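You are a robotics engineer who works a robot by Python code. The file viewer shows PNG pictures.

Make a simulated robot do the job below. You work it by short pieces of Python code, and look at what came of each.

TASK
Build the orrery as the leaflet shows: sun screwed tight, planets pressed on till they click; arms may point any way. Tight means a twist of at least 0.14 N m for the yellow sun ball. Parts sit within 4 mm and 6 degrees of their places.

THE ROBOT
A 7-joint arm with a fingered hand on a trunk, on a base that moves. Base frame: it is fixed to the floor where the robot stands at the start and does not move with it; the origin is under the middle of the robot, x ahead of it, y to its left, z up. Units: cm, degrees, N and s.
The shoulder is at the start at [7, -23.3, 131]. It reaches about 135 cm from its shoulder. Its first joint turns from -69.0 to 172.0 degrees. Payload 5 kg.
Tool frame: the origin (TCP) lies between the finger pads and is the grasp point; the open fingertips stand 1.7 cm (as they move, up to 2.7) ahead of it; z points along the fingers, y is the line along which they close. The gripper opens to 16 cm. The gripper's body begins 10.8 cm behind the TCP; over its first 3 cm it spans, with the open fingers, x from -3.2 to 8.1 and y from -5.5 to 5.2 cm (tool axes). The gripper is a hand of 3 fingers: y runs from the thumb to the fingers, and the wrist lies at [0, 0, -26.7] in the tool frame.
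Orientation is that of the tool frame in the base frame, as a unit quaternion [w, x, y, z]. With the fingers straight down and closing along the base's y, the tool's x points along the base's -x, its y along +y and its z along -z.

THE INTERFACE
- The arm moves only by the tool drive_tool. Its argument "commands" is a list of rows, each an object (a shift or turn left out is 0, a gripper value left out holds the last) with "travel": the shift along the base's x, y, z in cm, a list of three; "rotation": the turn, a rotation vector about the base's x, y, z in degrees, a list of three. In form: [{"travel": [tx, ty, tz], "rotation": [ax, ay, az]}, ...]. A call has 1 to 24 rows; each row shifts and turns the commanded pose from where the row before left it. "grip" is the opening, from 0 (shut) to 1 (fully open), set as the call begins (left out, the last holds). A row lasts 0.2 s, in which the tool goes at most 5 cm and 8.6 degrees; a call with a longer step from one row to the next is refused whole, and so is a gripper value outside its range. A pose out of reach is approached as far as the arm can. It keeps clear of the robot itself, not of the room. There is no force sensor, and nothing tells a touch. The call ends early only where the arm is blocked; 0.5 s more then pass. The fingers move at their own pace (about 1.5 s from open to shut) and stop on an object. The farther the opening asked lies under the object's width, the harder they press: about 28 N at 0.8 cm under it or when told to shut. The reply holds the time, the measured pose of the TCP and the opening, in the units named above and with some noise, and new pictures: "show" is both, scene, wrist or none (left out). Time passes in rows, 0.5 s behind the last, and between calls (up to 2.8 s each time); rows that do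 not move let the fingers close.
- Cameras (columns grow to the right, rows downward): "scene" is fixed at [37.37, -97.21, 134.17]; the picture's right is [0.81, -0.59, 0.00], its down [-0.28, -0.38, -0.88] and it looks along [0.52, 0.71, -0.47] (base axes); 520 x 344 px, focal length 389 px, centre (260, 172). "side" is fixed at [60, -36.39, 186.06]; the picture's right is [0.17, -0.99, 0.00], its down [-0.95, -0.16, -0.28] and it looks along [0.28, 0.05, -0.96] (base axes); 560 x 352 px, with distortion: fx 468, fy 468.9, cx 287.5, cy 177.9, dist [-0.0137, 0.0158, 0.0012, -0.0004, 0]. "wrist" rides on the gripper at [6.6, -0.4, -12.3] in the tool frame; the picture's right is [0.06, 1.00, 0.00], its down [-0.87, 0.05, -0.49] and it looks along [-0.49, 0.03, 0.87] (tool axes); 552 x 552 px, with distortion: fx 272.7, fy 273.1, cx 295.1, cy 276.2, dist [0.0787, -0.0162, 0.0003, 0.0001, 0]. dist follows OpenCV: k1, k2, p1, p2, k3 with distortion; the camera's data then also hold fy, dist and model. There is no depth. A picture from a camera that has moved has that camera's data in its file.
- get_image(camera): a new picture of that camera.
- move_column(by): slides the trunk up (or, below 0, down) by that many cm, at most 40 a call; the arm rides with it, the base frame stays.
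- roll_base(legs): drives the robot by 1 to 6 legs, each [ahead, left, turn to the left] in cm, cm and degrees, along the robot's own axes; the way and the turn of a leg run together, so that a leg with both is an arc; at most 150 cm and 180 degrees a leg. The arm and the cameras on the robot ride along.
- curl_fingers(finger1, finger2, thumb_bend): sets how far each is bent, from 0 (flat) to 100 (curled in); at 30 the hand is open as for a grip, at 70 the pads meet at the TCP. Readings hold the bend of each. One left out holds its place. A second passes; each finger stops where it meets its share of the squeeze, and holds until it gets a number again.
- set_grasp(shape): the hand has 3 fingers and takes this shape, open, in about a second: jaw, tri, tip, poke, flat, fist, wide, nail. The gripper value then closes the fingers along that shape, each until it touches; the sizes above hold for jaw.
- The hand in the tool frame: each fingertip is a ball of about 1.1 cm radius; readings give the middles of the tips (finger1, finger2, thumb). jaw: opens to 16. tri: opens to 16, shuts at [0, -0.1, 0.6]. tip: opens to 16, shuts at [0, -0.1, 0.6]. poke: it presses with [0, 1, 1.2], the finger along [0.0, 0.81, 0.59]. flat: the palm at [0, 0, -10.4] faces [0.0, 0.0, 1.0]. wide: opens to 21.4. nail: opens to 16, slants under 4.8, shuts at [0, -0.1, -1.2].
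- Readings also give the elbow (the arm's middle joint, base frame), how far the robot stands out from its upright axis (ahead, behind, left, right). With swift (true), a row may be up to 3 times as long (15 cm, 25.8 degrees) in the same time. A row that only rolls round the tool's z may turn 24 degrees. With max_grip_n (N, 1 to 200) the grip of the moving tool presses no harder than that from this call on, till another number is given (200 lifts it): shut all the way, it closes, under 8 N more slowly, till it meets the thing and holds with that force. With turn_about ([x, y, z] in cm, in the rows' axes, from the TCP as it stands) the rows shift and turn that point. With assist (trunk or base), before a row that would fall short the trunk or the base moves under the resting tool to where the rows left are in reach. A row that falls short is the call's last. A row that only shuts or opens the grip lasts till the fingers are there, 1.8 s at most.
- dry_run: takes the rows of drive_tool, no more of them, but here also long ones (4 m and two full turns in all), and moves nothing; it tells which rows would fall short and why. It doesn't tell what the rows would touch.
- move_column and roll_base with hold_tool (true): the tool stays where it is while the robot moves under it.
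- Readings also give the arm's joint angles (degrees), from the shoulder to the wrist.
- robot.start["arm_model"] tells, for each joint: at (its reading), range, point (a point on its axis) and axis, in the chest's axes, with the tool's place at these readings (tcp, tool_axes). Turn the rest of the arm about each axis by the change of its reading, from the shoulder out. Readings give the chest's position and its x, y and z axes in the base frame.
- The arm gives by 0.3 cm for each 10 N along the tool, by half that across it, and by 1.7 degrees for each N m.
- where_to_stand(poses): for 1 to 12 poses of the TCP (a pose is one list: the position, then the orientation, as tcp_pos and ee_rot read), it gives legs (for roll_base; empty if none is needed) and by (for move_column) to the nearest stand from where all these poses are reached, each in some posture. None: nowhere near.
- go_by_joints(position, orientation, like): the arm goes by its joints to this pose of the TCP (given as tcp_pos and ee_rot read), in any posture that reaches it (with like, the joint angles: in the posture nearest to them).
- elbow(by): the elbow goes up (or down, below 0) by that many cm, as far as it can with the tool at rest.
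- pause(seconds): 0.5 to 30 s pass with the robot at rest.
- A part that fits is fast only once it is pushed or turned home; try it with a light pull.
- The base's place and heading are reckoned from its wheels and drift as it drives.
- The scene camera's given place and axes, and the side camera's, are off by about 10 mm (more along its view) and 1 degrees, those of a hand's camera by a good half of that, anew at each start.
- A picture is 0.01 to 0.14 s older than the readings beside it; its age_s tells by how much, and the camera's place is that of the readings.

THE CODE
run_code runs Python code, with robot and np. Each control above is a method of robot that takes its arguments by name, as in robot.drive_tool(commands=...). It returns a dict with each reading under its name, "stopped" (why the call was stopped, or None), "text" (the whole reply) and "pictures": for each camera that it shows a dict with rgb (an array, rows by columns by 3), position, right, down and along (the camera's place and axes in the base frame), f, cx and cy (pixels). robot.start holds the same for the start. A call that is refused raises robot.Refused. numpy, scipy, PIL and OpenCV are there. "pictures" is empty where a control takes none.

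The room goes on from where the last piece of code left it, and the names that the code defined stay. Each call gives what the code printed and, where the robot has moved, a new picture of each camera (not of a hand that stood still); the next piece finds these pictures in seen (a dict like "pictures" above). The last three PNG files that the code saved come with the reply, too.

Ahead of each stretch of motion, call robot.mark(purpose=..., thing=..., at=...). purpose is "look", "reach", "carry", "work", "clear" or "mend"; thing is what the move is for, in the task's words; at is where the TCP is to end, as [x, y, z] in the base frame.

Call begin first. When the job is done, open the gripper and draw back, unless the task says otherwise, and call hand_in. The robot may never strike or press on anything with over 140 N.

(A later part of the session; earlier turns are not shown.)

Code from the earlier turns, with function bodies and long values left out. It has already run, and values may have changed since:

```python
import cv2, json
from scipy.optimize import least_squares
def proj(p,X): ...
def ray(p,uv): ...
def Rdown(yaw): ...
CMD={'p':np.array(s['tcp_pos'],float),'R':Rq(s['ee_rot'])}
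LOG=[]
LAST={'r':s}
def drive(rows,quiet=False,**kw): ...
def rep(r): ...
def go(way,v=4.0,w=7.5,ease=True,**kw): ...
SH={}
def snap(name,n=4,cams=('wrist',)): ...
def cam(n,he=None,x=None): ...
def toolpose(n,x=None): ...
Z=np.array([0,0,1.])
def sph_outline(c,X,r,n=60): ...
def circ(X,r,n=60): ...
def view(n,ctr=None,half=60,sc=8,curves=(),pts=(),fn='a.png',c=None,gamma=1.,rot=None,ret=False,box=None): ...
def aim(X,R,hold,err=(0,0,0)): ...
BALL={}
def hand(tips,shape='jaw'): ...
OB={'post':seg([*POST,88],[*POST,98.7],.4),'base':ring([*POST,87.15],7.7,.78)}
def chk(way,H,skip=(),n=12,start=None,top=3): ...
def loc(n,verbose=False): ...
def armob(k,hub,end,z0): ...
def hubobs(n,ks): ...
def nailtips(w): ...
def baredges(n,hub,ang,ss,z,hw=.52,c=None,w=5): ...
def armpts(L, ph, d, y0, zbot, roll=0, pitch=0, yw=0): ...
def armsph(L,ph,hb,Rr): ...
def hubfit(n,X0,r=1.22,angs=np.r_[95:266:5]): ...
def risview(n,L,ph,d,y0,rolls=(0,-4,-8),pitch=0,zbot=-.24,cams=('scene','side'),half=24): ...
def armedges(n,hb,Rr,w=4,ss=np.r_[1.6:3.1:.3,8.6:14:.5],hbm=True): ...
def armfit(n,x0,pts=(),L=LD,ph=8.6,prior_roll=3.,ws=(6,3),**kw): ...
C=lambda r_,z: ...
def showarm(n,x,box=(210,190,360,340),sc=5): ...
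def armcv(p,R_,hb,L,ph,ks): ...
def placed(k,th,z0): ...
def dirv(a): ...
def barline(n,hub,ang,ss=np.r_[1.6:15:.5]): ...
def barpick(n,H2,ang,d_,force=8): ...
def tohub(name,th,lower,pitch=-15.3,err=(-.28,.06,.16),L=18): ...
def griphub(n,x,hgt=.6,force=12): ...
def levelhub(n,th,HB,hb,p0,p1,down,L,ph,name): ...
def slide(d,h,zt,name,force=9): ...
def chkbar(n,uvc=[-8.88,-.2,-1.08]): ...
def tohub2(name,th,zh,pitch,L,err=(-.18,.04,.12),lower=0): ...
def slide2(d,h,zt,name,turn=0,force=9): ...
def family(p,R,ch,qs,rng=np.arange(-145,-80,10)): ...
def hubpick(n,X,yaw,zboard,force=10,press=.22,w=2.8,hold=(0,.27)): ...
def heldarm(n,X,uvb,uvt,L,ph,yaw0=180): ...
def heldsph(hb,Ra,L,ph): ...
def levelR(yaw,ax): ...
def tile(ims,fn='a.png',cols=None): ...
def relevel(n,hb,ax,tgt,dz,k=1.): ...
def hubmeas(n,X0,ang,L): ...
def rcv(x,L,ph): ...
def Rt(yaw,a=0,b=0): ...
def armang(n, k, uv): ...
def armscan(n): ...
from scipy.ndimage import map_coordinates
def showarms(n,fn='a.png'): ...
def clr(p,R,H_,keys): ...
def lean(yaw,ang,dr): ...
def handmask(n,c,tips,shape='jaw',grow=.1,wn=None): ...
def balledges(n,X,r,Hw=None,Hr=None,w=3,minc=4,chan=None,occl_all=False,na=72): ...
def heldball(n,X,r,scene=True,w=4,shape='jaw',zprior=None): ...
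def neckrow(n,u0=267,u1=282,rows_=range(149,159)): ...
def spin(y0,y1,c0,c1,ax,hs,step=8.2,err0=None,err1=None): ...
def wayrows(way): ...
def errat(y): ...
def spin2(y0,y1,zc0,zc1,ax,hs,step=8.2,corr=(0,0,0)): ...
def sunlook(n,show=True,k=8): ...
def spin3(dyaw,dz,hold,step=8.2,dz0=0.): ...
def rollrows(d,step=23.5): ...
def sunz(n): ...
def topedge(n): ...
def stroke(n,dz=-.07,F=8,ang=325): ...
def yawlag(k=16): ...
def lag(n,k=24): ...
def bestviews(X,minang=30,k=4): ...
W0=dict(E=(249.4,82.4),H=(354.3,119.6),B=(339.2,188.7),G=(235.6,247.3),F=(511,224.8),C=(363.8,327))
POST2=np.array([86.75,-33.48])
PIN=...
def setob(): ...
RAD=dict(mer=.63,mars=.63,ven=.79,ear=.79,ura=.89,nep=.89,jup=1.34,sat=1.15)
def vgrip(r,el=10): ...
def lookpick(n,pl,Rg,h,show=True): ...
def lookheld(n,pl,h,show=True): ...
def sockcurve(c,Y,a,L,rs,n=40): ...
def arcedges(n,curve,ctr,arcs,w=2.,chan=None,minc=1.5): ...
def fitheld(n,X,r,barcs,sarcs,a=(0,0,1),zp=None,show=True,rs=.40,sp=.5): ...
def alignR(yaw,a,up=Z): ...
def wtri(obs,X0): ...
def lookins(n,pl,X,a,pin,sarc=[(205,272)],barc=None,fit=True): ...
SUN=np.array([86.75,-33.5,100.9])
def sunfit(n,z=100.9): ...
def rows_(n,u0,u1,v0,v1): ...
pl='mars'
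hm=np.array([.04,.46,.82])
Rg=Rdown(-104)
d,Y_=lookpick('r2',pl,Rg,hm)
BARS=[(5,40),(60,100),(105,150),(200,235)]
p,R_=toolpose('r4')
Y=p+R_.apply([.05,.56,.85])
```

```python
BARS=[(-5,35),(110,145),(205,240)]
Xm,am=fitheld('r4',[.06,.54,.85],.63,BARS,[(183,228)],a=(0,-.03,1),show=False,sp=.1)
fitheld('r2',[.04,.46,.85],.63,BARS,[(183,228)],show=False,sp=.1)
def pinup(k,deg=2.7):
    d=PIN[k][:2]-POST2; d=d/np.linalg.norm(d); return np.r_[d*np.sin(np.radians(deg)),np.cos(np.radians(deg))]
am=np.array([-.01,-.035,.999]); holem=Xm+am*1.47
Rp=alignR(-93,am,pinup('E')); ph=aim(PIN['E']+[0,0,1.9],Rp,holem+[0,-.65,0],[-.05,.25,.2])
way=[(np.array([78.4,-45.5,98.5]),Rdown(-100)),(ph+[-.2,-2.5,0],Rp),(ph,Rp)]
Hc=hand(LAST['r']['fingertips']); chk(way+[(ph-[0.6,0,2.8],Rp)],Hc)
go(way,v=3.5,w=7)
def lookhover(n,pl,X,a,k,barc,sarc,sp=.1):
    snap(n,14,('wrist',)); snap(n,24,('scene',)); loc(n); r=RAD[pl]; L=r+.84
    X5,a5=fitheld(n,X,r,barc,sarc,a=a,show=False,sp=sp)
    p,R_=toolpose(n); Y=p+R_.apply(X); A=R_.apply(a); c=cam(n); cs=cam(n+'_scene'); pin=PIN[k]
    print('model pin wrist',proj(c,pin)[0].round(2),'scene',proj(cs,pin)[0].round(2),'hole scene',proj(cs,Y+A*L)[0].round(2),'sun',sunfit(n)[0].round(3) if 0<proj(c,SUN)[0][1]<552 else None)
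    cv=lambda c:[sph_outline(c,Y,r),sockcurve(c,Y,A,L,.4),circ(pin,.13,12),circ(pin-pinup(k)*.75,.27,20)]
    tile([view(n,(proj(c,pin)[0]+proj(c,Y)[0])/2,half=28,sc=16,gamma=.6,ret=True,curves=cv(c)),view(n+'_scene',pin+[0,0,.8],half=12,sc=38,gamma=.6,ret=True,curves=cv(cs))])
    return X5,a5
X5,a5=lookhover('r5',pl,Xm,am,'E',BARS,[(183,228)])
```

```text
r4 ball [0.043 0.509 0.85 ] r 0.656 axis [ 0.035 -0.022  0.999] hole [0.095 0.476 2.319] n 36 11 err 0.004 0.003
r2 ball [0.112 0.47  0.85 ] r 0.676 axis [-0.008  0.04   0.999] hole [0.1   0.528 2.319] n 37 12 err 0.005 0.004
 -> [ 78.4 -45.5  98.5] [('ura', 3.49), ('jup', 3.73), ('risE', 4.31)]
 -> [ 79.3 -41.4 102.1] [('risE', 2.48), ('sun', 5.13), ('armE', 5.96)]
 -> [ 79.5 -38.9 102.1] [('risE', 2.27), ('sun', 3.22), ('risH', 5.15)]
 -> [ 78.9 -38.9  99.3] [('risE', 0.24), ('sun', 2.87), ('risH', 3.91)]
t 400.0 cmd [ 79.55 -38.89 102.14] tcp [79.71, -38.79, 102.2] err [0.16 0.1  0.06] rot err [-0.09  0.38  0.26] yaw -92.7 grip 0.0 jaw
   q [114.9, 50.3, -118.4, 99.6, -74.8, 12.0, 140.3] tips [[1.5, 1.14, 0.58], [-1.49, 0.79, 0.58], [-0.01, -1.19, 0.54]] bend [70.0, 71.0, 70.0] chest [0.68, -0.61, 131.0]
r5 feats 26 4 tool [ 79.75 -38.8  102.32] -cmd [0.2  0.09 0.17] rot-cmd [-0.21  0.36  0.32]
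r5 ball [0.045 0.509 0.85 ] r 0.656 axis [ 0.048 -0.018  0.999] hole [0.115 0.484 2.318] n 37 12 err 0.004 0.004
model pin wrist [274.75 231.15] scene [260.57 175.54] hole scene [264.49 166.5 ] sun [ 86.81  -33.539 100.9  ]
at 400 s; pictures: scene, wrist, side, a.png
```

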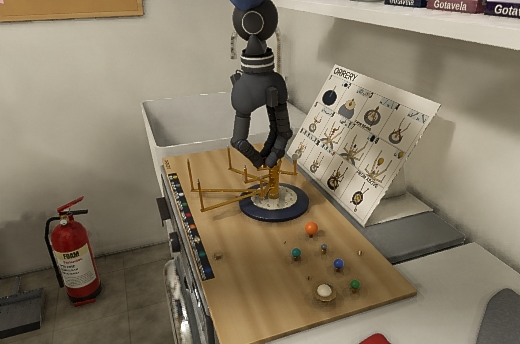

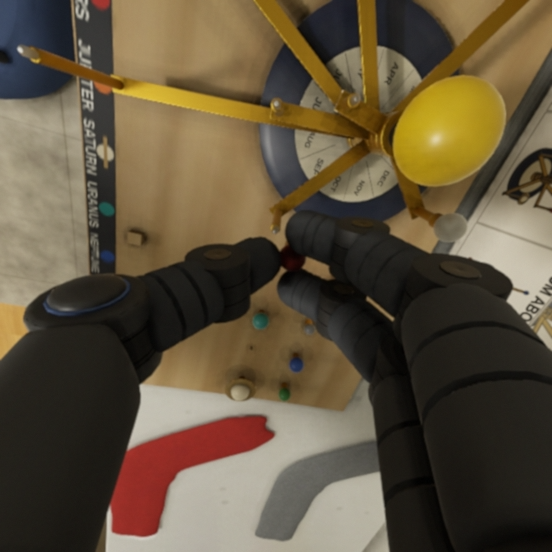

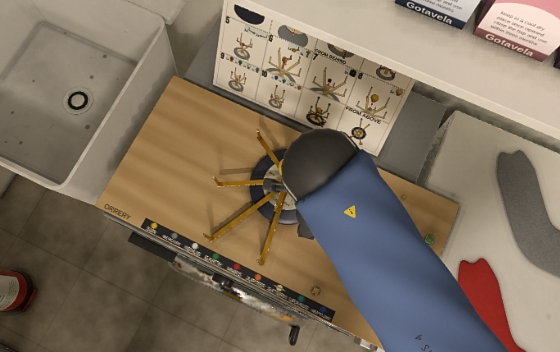

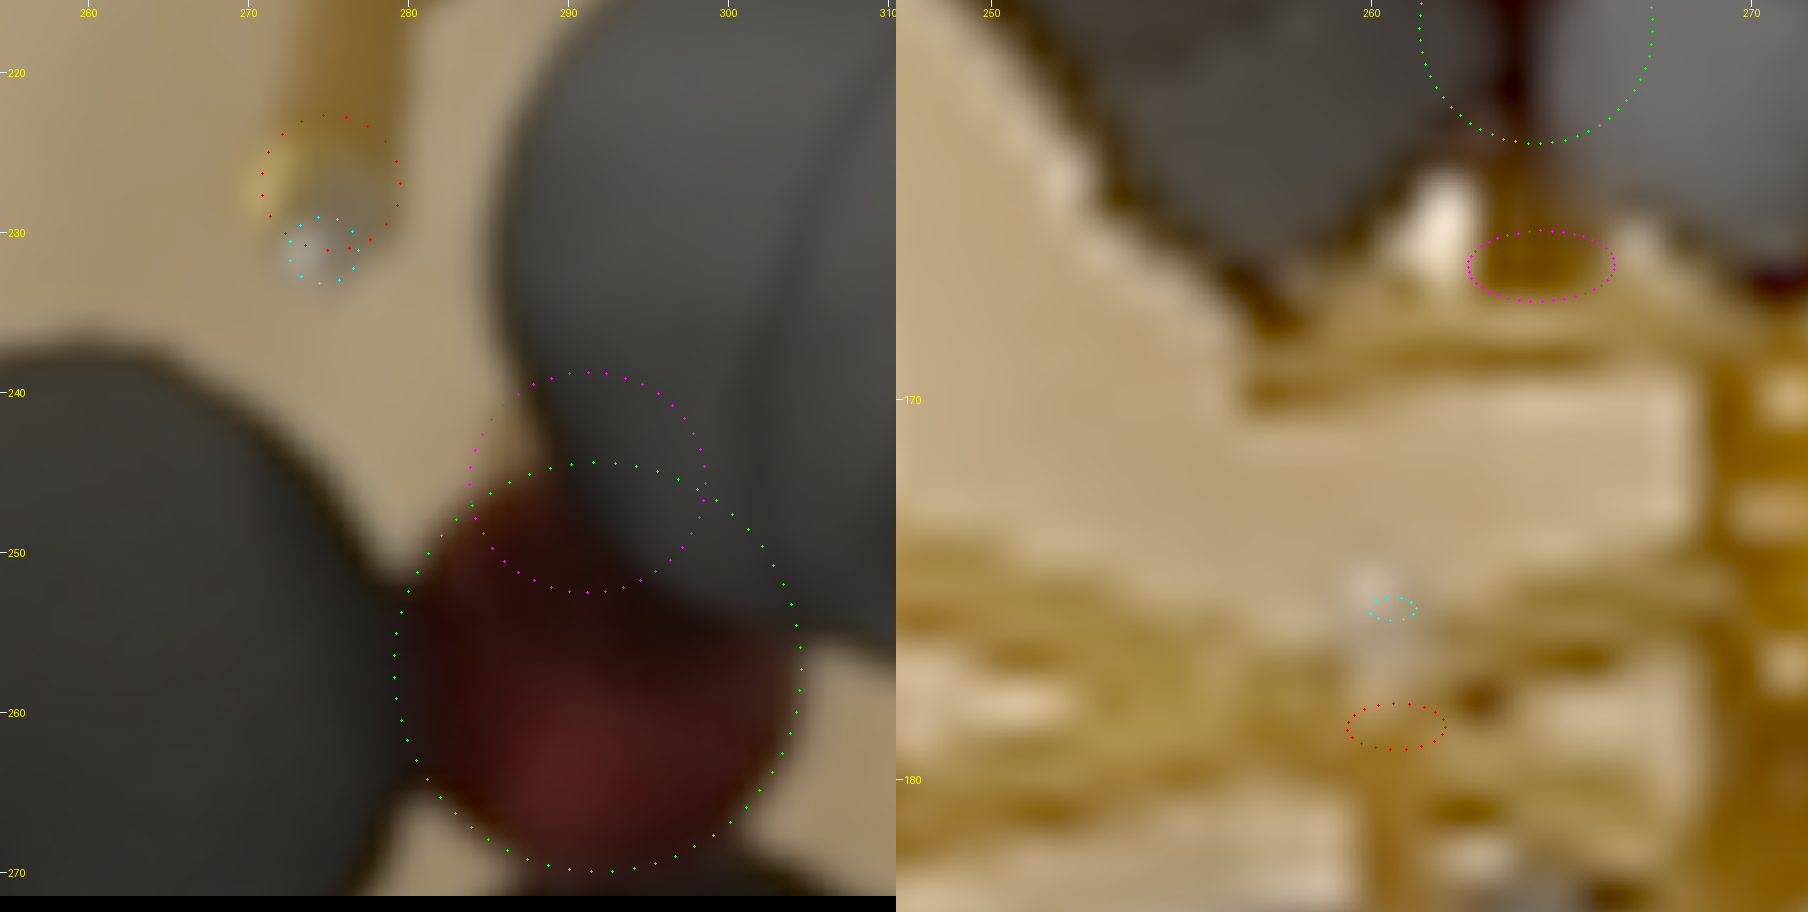

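```python
X,e=wtri([('r5',(274.4,231.5),.3),('q0',W0['E'],1.2),('r5_scene',(260.35,175.1),np.array([.25,.4])),('q1_side',(307.1,212.8),.6)],PIN['E']); print(X.round(3),e)
PIN['E']=X
Xm=np.array([.05,.51,.85]); am=np.array([.01,-.025,.999]); holem=Xm+am*1.47
def tohover(n,hole,k,h=.2):
    p,R_=toolpose(n); hw=p+R_.apply(hole); dd=PIN[k]+pinup(k)*h-hw; print('hole',hw.round(3),'move',dd.round(3))
    drive(wayrows([(CMD['p']+dd*[.75,.75,.25],CMD['R']),(CMD['p']+dd*[1,1,.55],CMD['R']),(CMD['p']+dd*[1,1,.85],CMD['R']),(CMD['p']+dd,CMD['R'])]))
tohover('r5',holem,'E')
d,X5,a5=lookins('r6',pl,Xm,am,PIN['E'],[(183,228)],BARS)
```

```text
[ 79.451 -38.501  98.225] [('r5', [-0.15, -0.09]), ('q0', [-0.73, 0.29]), ('r5_scene', [0.05, -0.01]), ('q1_side', [0.63, -1.2])]
hole [ 80.384 -38.683 100.037] move [-0.94   0.176 -1.612]
t 401.0 cmd [ 78.61 -38.71 100.53] tcp [78.63, -38.59, 100.59] err [0.02 0.12 0.06] rot err [-0.17  0.47  0.34] yaw -92.6 grip 0.0 jaw
   q [113.8, 51.2, -118.2, 101.4, -74.1, 10.6, 141.3] tips [[1.5, 1.14, 0.58], [-1.49, 0.79, 0.58], [-0.01, -1.19, 0.54]] bend [70.0, 71.0, 70.0] chest [0.67, -0.64, 131.0]
r6 feats 24 3 tool [ 78.65 -38.56 100.73] -cmd [0.04 0.16 0.19] rot-cmd [-0.1   0.29  0.36]
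r6 ball [0.044 0.512 0.85 ] r 0.657 axis [ 0.067 -0.005  0.998] hole [0.142 0.504 2.317] n 37 11 err 0.005 0.004
ball world [ 79.219 -38.504  99.914] pin - hole [ 0.167 -0.063 -0.223]
at 401 s; pictures: scene, wrist, side, a.png
```

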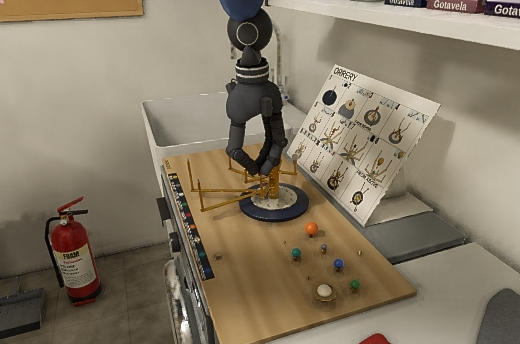

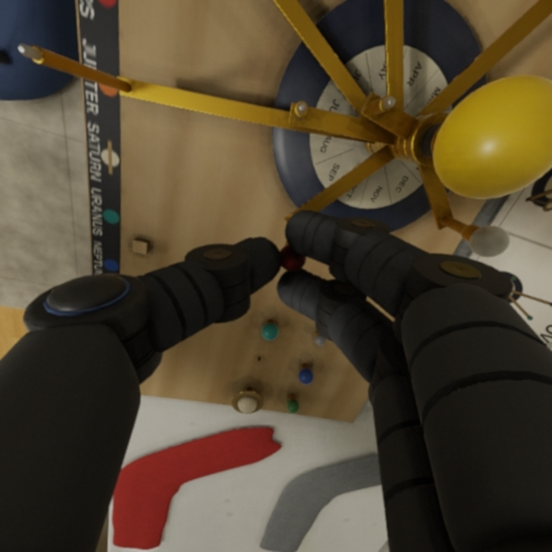

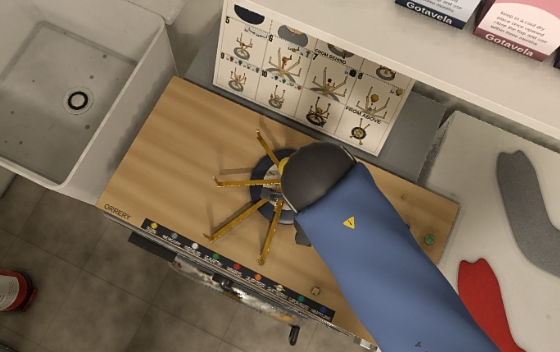

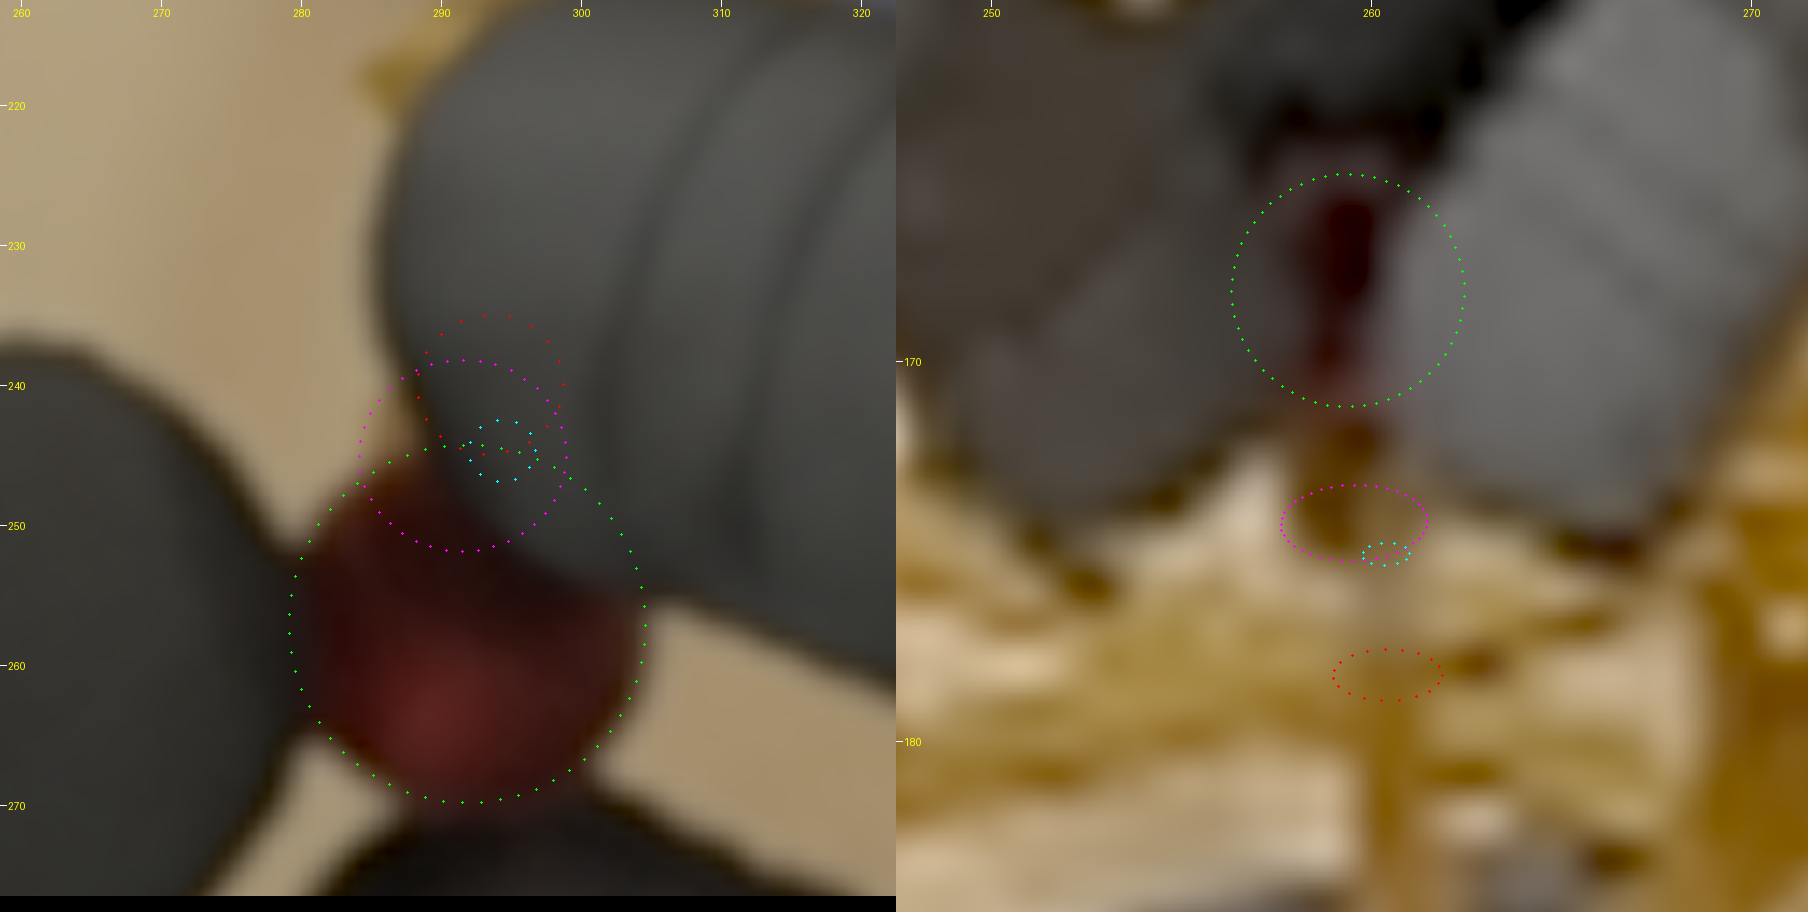

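```python
drive([{'travel':[d[0]*.9,d[1]*.9,-.1]}])
d,X5,a5=lookins('r7',pl,Xm,am,PIN['E'],[(183,228)],BARS)
```

```text
t 401.5 cmd [ 78.76 -38.77 100.43] tcp [78.75, -38.55, 100.62] err [-0.01  0.22  0.19] rot err [-0.17  0.47  0.34] yaw -92.6 grip 0.0 jaw
   q [113.7, 51.1, -118.2, 101.1, -74.0, 10.7, 141.2] tips [[1.5, 1.14, 0.58], [-1.49, 0.79, 0.58], [-0.01, -1.19, 0.54]] bend [70.0, 71.0, 70.0] chest [0.67, -0.64, 131.0]
r7 feats 24 3 tool [ 78.85 -38.61 100.69] -cmd [0.09 0.16 0.26] rot-cmd [-0.01  0.34  0.29]
r7 ball [0.043 0.51  0.85 ] r 0.657 axis [ 0.059 -0.013  0.998] hole [0.13  0.491 2.317] n 37 12 err 0.004 0.005
ball world [ 79.42  -38.554  99.875] pin - hole [-0.033 -0.015 -0.183]
at 402 s; pictures: scene, wrist, side, a.png
```

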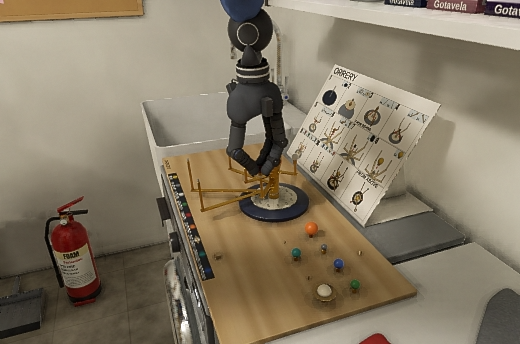

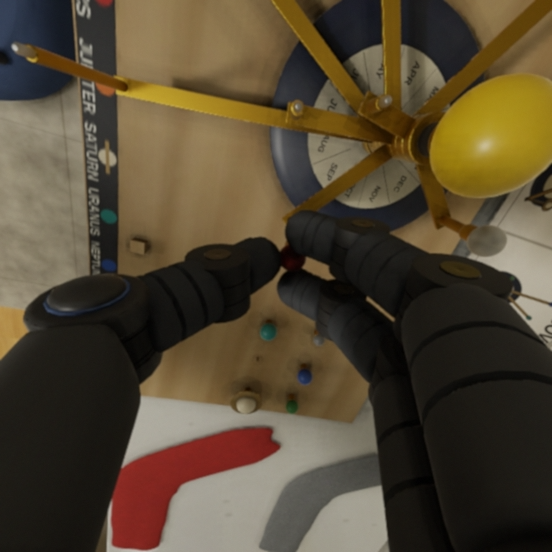

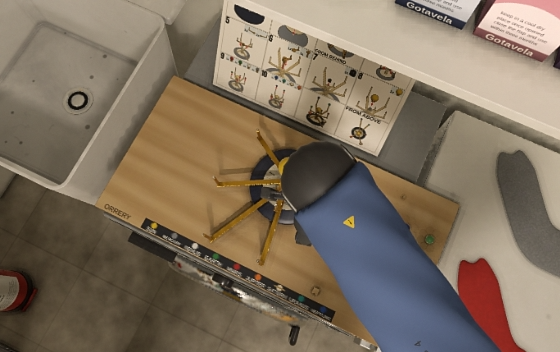

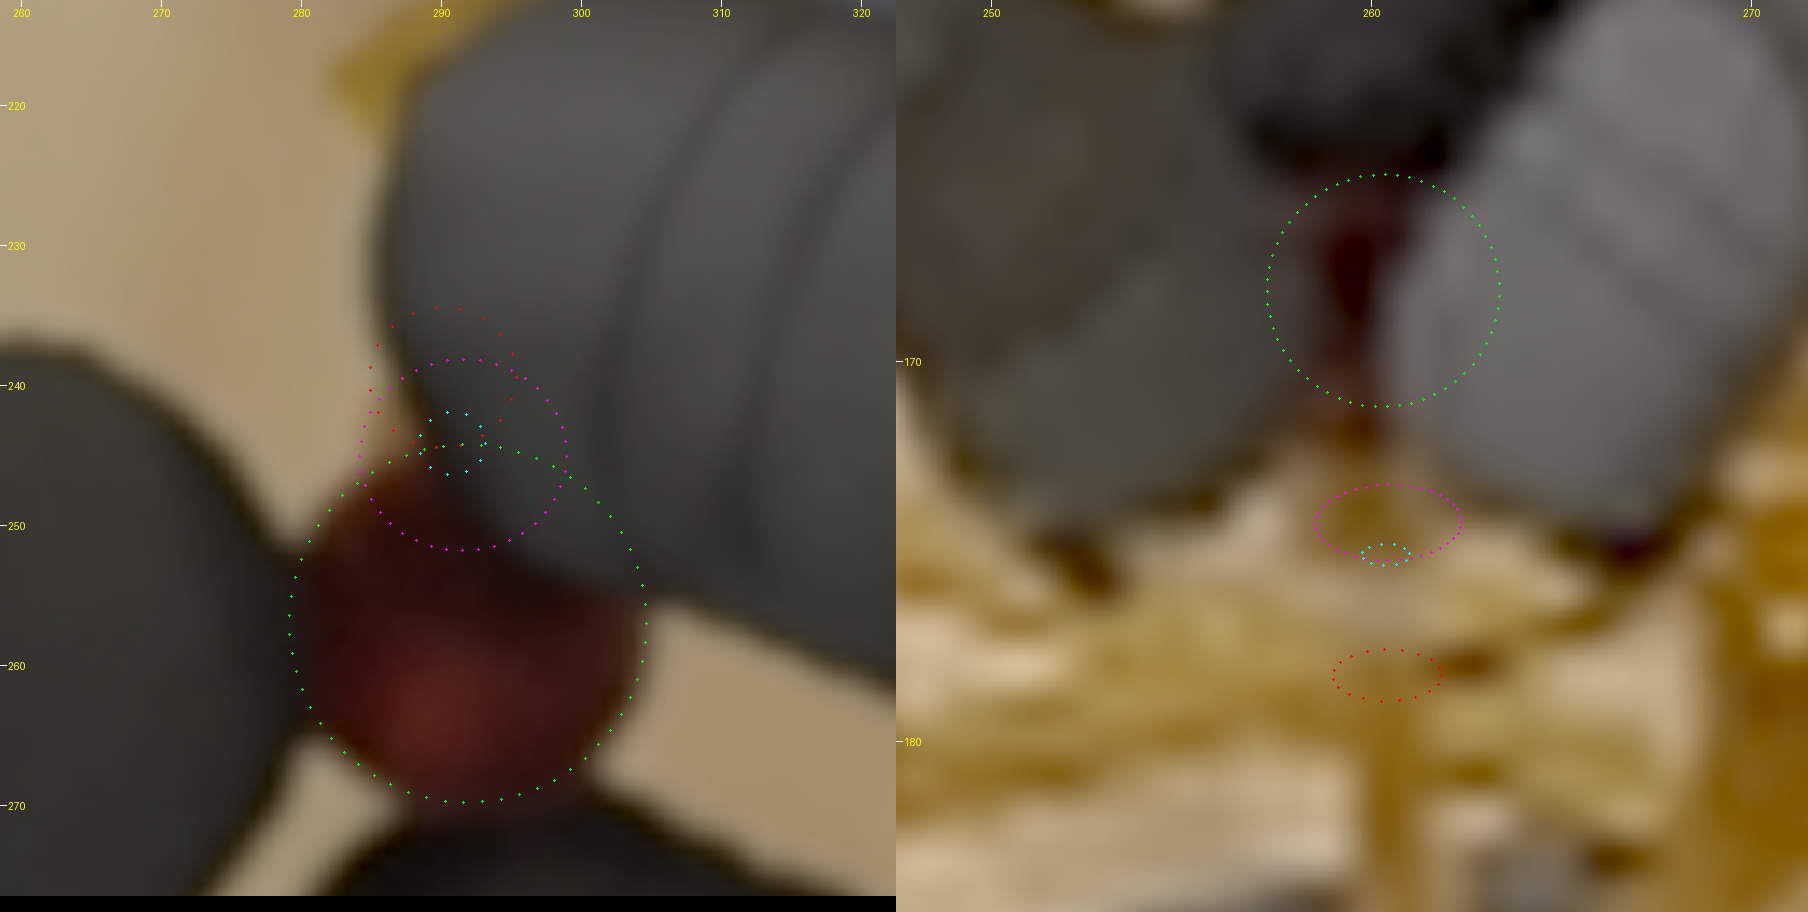

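```python
def shift(n0,n1,box):
    x0,y0,x1,y1=box; a=SH[n0]['f32'].mean(2); b=SH[n1]['f32'].mean(2); a=cv2.GaussianBlur(a,(0,0),.8); b=cv2.GaussianBlur(b,(0,0),.8)
    yy,xx=np.mgrid[y0:y1,x0:x1]
    def f(x): return (map_coordinates(b,[yy+x[1],xx+x[0]],order=3)*x[2]+x[3]-a[y0:y1,x0:x1]).ravel()
    return least_squares(f,[0.01,0.01,1,0],loss='soft_l1',f_scale=4).x[:2].round(2)
print('thumb',shift('r6_scene','r7_scene',(228,135,252,168)),'finger',shift('r6_scene','r7_scene',(268,120,290,135)),'hand',shift('r6_scene','r7_scene',(220,85,285,130)),'static',shift('r6_scene','r7_scene',(236,183,270,205)))
for n in ('r6','r7'):
    p,R_=toolpose(n); print(proj(cam(n+'_scene'),p+R_.apply([[0,-4,-3],[0,0,-13]])).round(2))
rows_('r6',255,265,171,179); rows_('r7',255,265,171,179)
```

```text
thumb [0.18 0.  ] finger [ 0.33 -0.1 ] hand [0.39 0.18] static [0.   0.01]
[[239.34 158.56]
 [253.65 105.38]]
[[240.33 158.56]
 [254.77 105.47]]
r6 [255, 256, 257, 258, 259, 260, 261, 262, 263, 264]
171 [22 18 13  8 10 24 43 49 55 54] [ 8 10 14 22 26 21 11  5  3  3]
172 [20 10 13 10  1  0 34 44 50 51] [12 17 25 33 36 29 19  9  5  4]
173 [ 6 16 75 16  0  9 32 28 36 41] [21 31 41 46 43 42 33 22 14 10]
174 [ 15  81 116  18   0  13  20  34  18  21] [40 50 56 56 43 53 49 41 34 26]
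175 [96 87 94 44  7 21 36 78 78 52] [62 67 68 63 58 56 58 62 62 55]
176 [54 47 78 70 71 41 46 54 50 58] [80 81 78 72 64 58 62 75 83 79]
177 [32 50 35 40 46 36 39 52 31 18] [91 90 88 84 75 65 66 78 85 84]
178 [27 34 33 38 31 13 13  2  0 31] [96 95 95 93 86 78 76 79 62 80]
r7 [255, 256, 257, 258, 259, 260, 261, 262, 263, 264]
171 [24 23 18 10 11  7 43 46 53 54] [ 8  7 10 17 25 23 14  6  3  3]
172 [24 20 11 12  2  0 28 39 49 51] [ 9 11 18 29 39 32 26 13  6  4]
173 [18  8 15 35 17 10 32 25 34 42] [15 20 31 45 54 54 44 28 16 10]
174 [ 8 16 85 45 14  2 24 26 18 22] [28 37 47 58 65 65 59 48 38 29]
175 [56 77 80 46 21 18 21 56 77 56] [51 57 62 66 67 65 66 67 66 59]
176 [52 51 52 62 64 53 54 54 49 61] [74 76 75 73 68 62 65 77 85 82]
177 [36 54 36 41 44 50 50 54 31 20] [89 88 88 85 76 67 68 79 87 85]
178 [27 34 34 35 31 18 18  0  0 31] [96 95 95 94 87 80 79 67 61 81]
at 402 s; pictures: none, as the robot has not moved
```

```python
def ballz(n,X,r,w0=4):
    c=cam(n); Y=np.array(X,float); z=X[2]; Hw,Hr=handmask(n,None,SH[n]['r']['fingertips'],'jaw')
    for w in (w0,2.5,2):
        _,P_=balledges(n,Y,r,Hw,Hr,w); P_=P_[(P_>3).all(1)&(P_<548).all(1)]; D_=ray(c,P_)
        o=least_squares(lambda x:np.linalg.norm(np.cross(D_,np.array([x[0],x[1],z])-c['position']),axis=1)-x[2],[Y[0],Y[1],r],loss='soft_l1',f_scale=.02); Y=np.array([*o.x[:2],z]); r=o.x[2]
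    return Y.round(3),round(r,3),len(P_)
for n in ('r5','r6','r7'): print(n,ballz(n,SUN,2.),ballz(n,[89.2,-37.95,99.55],.79))
tile([view(n,box=(270,85,410,225),sc=4.5,gamma=.7,ret=True,curves=[circ(PIN['H'],.13,8),circ(PIN['B'],.13,8),circ(PIN['E']-pinup('E')*5.1,.4,12)]) for n in ('r5','r6','r7')])
```

```text
r5 (array([ 86.816, -33.54 , 100.9  ]), np.float64(2.012), 72) (array([ 89.164, -37.992,  99.55 ]), np.float64(0.79), 71)
r6 (array([ 86.835, -33.541, 100.9  ]), np.float64(2.017), 53) (array([ 89.166, -38.01 ,  99.55 ]), np.float64(0.783), 69)
r7 (array([ 86.866, -33.556, 100.9  ]), np.float64(2.019), 55) (array([ 89.189, -38.033,  99.55 ]), np.float64(0.784), 69)
at 402 s; pictures: a.png
```

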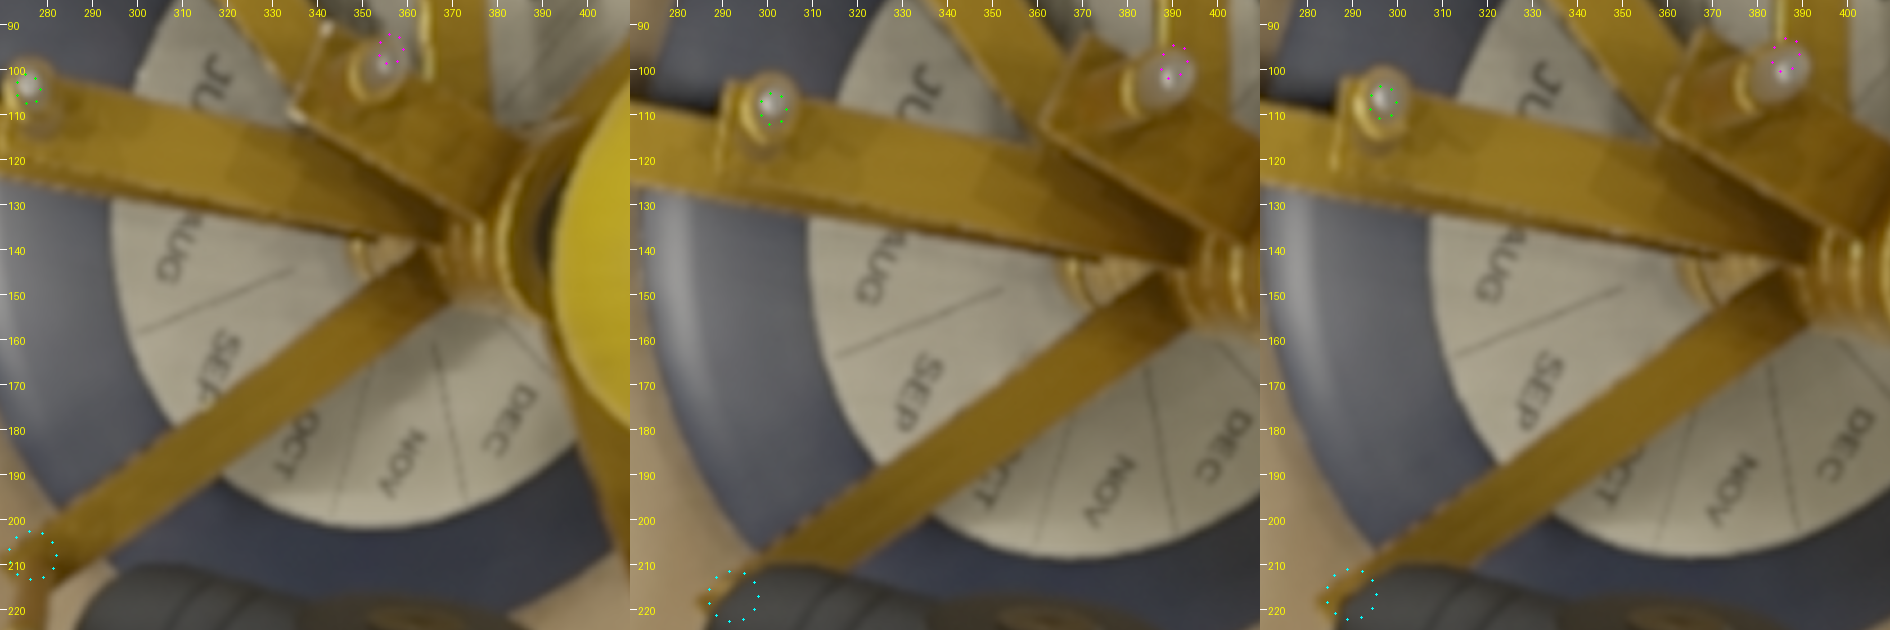

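```python
d,X5,a5=lookins('r8',pl,Xm,am,PIN['E'],[(183,228)],BARS)
print('r7->r8 thumb',shift('r7_scene','r8_scene',(228,135,252,168)),'hand',shift('r7_scene','r8_scene',(220,85,285,130)),'wrist',shift('r7','r8',(290,95,400,200)))
print(ballz('r8',SUN,2.),ballz('r8',[89.2,-37.95,99.55],.79))
r=robot.get_image(camera='scene'); print(r.keys(), r['text'], {k:v for k,v in r['pictures']['scene'].items() if k!='rgb'})
```

```text
r8 feats 24 2 tool [ 78.86 -38.61 100.69] -cmd [0.1  0.16 0.26] rot-cmd [-0.01  0.36  0.3 ]
r8 ball [0.042 0.508 0.85 ] r 0.657 axis [ 0.053 -0.016  0.998] hole [0.12  0.485 2.318] n 37 12 err 0.004 0.003
ball world [ 79.427 -38.551  99.875] pin - hole [-0.039 -0.018 -0.183]
r7->r8 thumb [0.   0.01] hand [0. 0.] wrist [0. 0.]
(array([ 86.871, -33.553, 100.9  ]), np.float64(2.019), 55) (array([ 89.194, -38.03 ,  99.55 ]), np.float64(0.784), 70)
dict_keys(['stopped', 'text', 'taken', 'pictures']) taken {'position': array([ 37.37, -97.21, 134.17]), 'right': array([ 0.811, -0.586,  0.   ]), 'down': array([-0.277, -0.384, -0.881]), 'along': array([ 0.516,  0.714, -0.473]), 'f': 388.8, 'cx': 260.0, 'cy': 172.0, 'age_s': 0.109}
at 402 s; pictures: a.png
```

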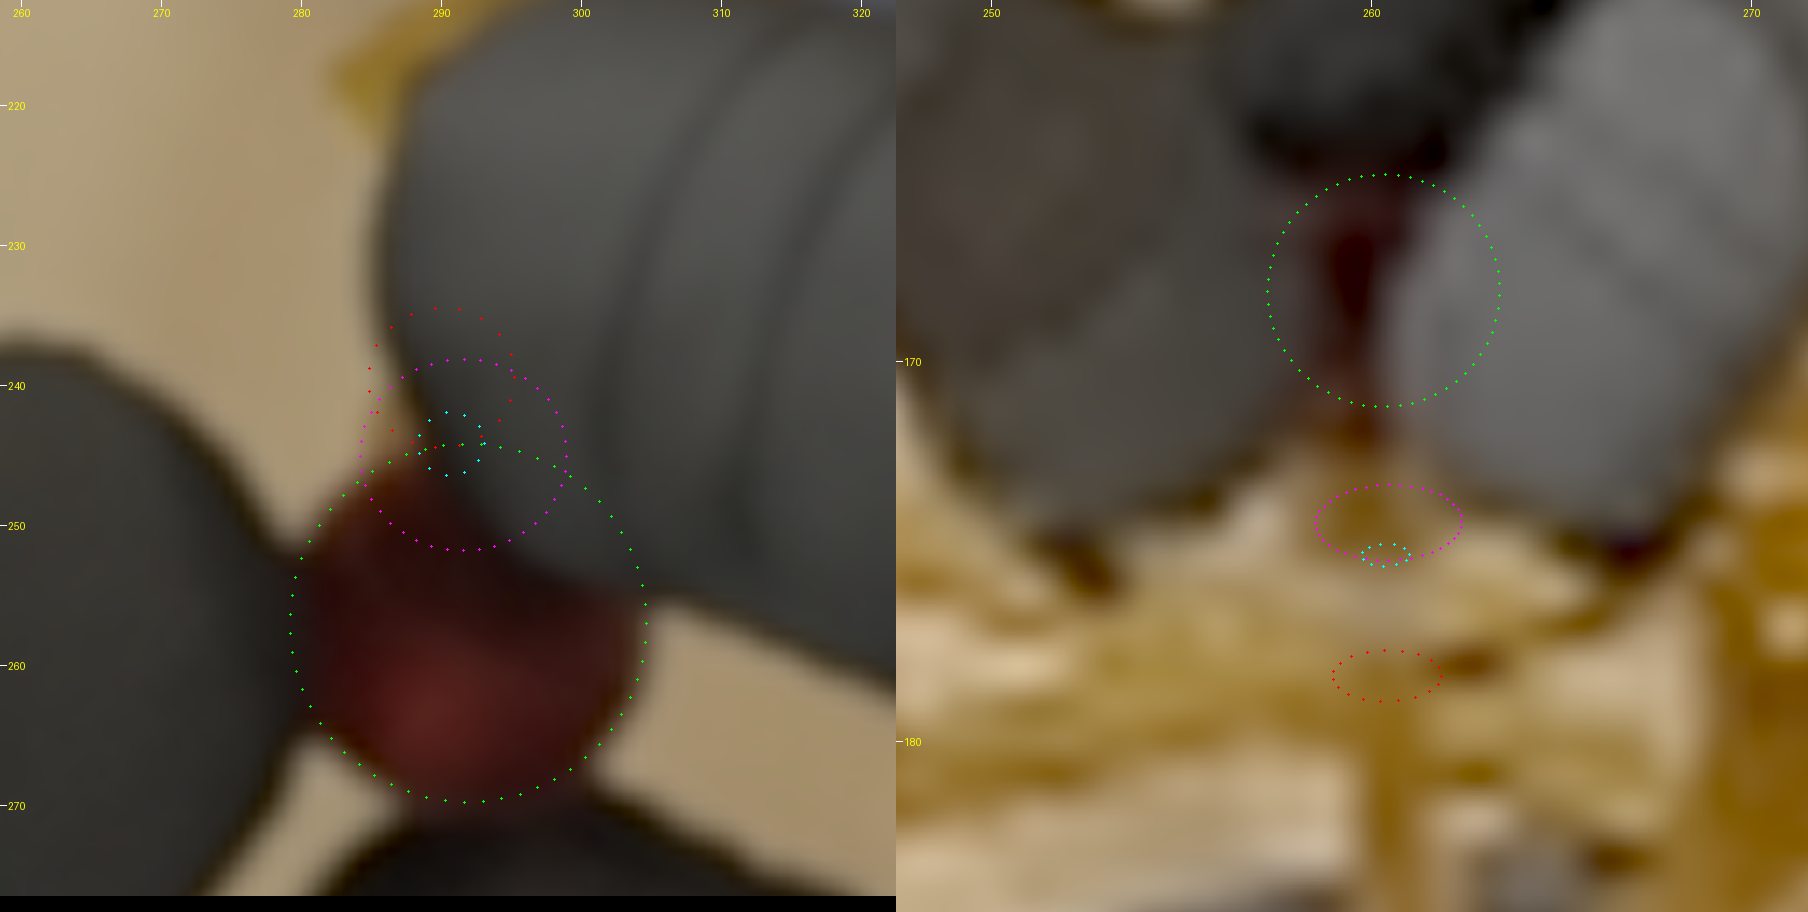

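```python
def settle(s=.5):
    r=robot.pause(seconds=s); LAST['r']=r; LOG.append((dict(CMD),{k:v for k,v in r.items() if k!='pictures'})); rep(r)
settle()
d,X5,a5=lookins('r9',pl,Xm,am,PIN['E'],[(183,228)],BARS)
print('r6->r9 thumb',shift('r6_scene','r9_scene',(228,135,252,168)),'hand',shift('r6_scene','r9_scene',(220,85,285,130)),'wrist r7->r9',shift('r7','r9',(290,95,400,200)),SH['r9']['age_s'],SH['r9_scene']['age_s'])
print(ballz('r9',SUN,2.),ballz('r9',[89.2,-37.95,99.55],.79))
```

```text
t 402.0 cmd [ 78.76 -38.77 100.43] tcp [78.72, -38.54, 100.63] err [-0.04  0.23  0.2 ] rot err [-0.17  0.47  0.34] yaw -92.6 grip 0.0 jaw
   q [113.7, 51.1, -118.2, 101.1, -74.0, 10.7, 141.2] tips [[1.5, 1.14, 0.58], [-1.49, 0.79, 0.58], [-0.01, -1.19, 0.54]] bend [70.0, 71.0, 70.0] chest [0.65, -0.64, 131.0]
r9 feats 24 3 tool [ 78.84 -38.61 100.71] -cmd [0.08 0.16 0.28] rot-cmd [0.03 0.31 0.31]
r9 ball [0.041 0.508 0.85 ] r 0.657 axis [ 0.058 -0.015  0.998] hole [0.126 0.486 2.317] n 37 11 err 0.004 0.004
ball world [ 79.41  -38.553  99.897] pin - hole [-0.024 -0.017 -0.205]
r6->r9 thumb [0.34 0.01] hand [0.59 0.18] wrist r7->r9 [0.2 0.1] 0.044 0.087
(array([ 86.894, -33.567, 100.9  ]), np.float64(2.024), 55) (array([ 89.21 , -38.048,  99.55 ]), np.float64(0.789), 71)
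at 402 s; pictures: scene, wrist, side, a.png
```

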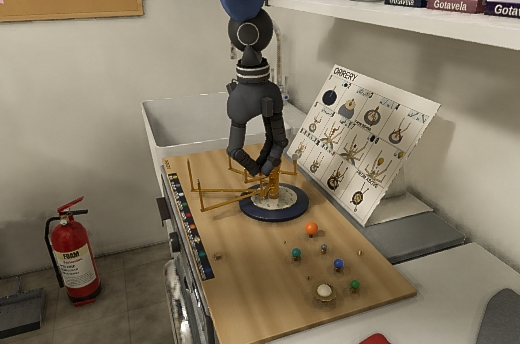

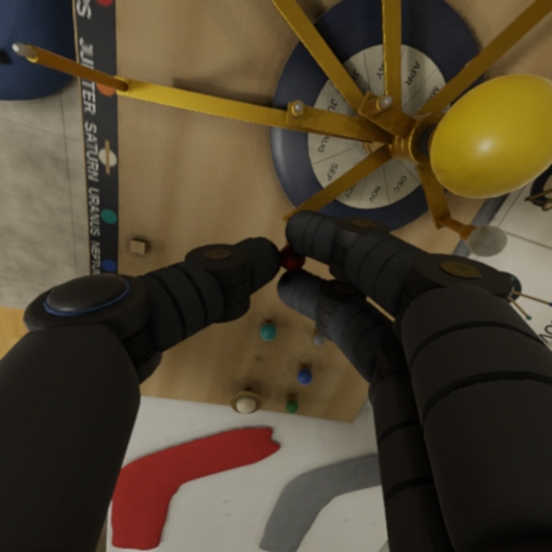

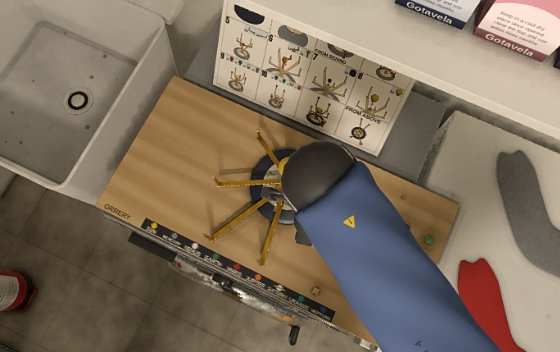

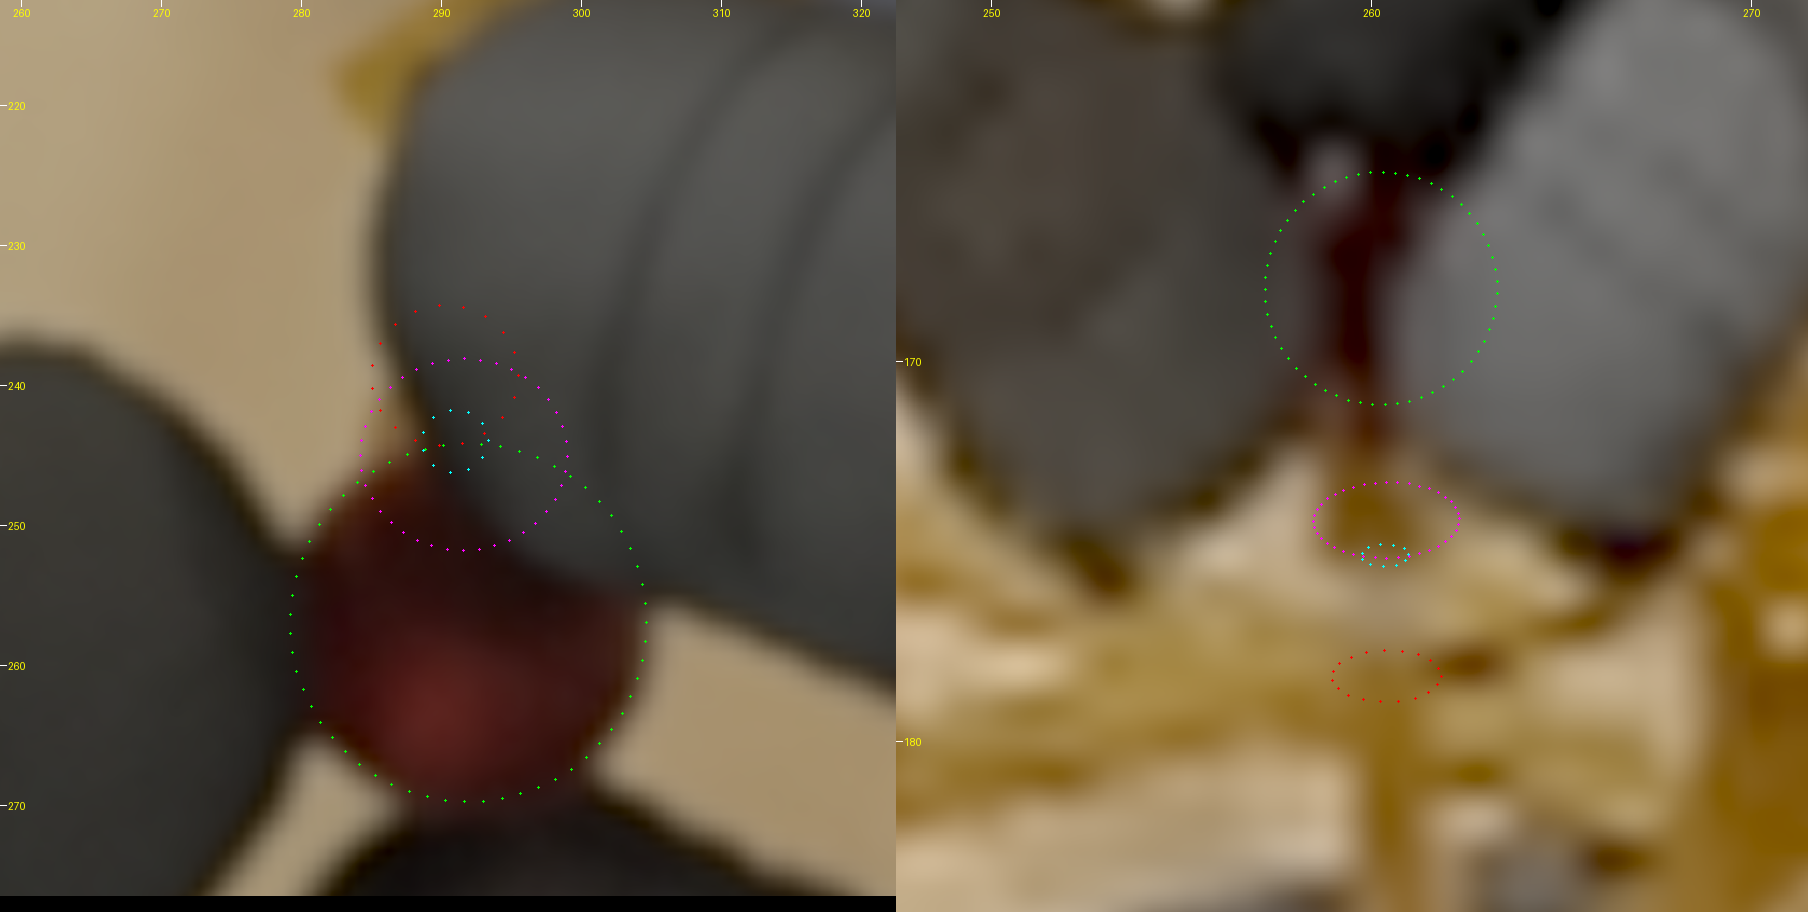

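```python
ZR={'travel':[0,0,0]}
drive([{'travel':[.03,-.055,-.08]},{'travel':[0,0,-.14]},{'travel':[0,0,-.14]},ZR,ZR])
d,X5,a5=lookins('r10',pl,Xm,am,PIN['E'],[(183,228)],BARS)
print('bar',shift('r9_scene','r10_scene',(255,186,268,200)),'hand',shift('r9_scene','r10_scene',(228,135,252,168)))
print(ballz('r10',SUN,2.),ballz('r10',[89.2,-37.95,99.55],.79)); rows_('r10',255,265,172,181)
```

```text
t 403.1 cmd [ 78.79 -38.82 100.07] tcp [78.78, -38.65, 100.22] err [-0.01  0.17  0.15] rot err [-0.17  0.47  0.34] yaw -92.6 grip 0.0 jaw
   q [113.5, 51.1, -118.2, 101.1, -73.8, 10.4, 141.1] tips [[1.5, 1.14, 0.58], [-1.49, 0.79, 0.58], [-0.01, -1.19, 0.54]] bend [70.0, 71.0, 70.0] chest [0.66, -0.64, 131.0]
r10 feats 25 4 tool [ 78.81 -38.65 100.31] -cmd [0.02 0.18 0.24] rot-cmd [-0.04  0.3   0.33]
r10 ball [0.042 0.509 0.85 ] r 0.657 axis [ 0.08  -0.005  0.997] hole [0.16  0.501 2.315] n 37 12 err 0.005 0.008
ball world [ 79.375 -38.591  99.502] pin - hole [0.011 0.023 0.19 ]
bar [ 0.02 -0.02] hand [0.11 1.68]
(array([ 86.847, -33.547, 100.9  ]), np.float64(2.018), 51) (array([ 89.155, -38.032,  99.55 ]), np.float64(0.785), 69)
r10 [255, 256, 257, 258, 259, 260, 261, 262, 263, 264]
172 [22 21 19 15  5  0 33 51 57 58] [ 8  8  9 13 19 19 13  7  4  3]
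173 [23 22 18  9 21 16 31 45 52 56] [ 9  9 12 22 33 34 24 12  6  4]
174 [22 18  8  9 21  8 19 35 45 48] [12 14 21 34 46 48 37 24 13  8]
175 [ 9  5  8 64 18  0  7 40 30 36] [22 29 37 49 58 54 53 42 28 17]
176 [ 2 35 53 58 14  0  8 49 30 15] [46 56 63 68 69 62 66 62 49 33]
177 [58 54 46 45 32 11 24 38 38 31] [73 83 87 85 81 75 74 74 67 52]
178 [43 33 30 35 39 12 30 22  0 33] [88 95 97 95 90 84 82 82 61 69]
179 [43 36 18 27 30  0 13 31 38 48] [90 92 93 94 93 90 91 91 87 82]
180 [ 1  2 32 24 20  0  9 36 31 34] [83 81 82 85 88 87 95 95 91 88]
at 403 s; pictures: scene, wrist, side, a.png
```

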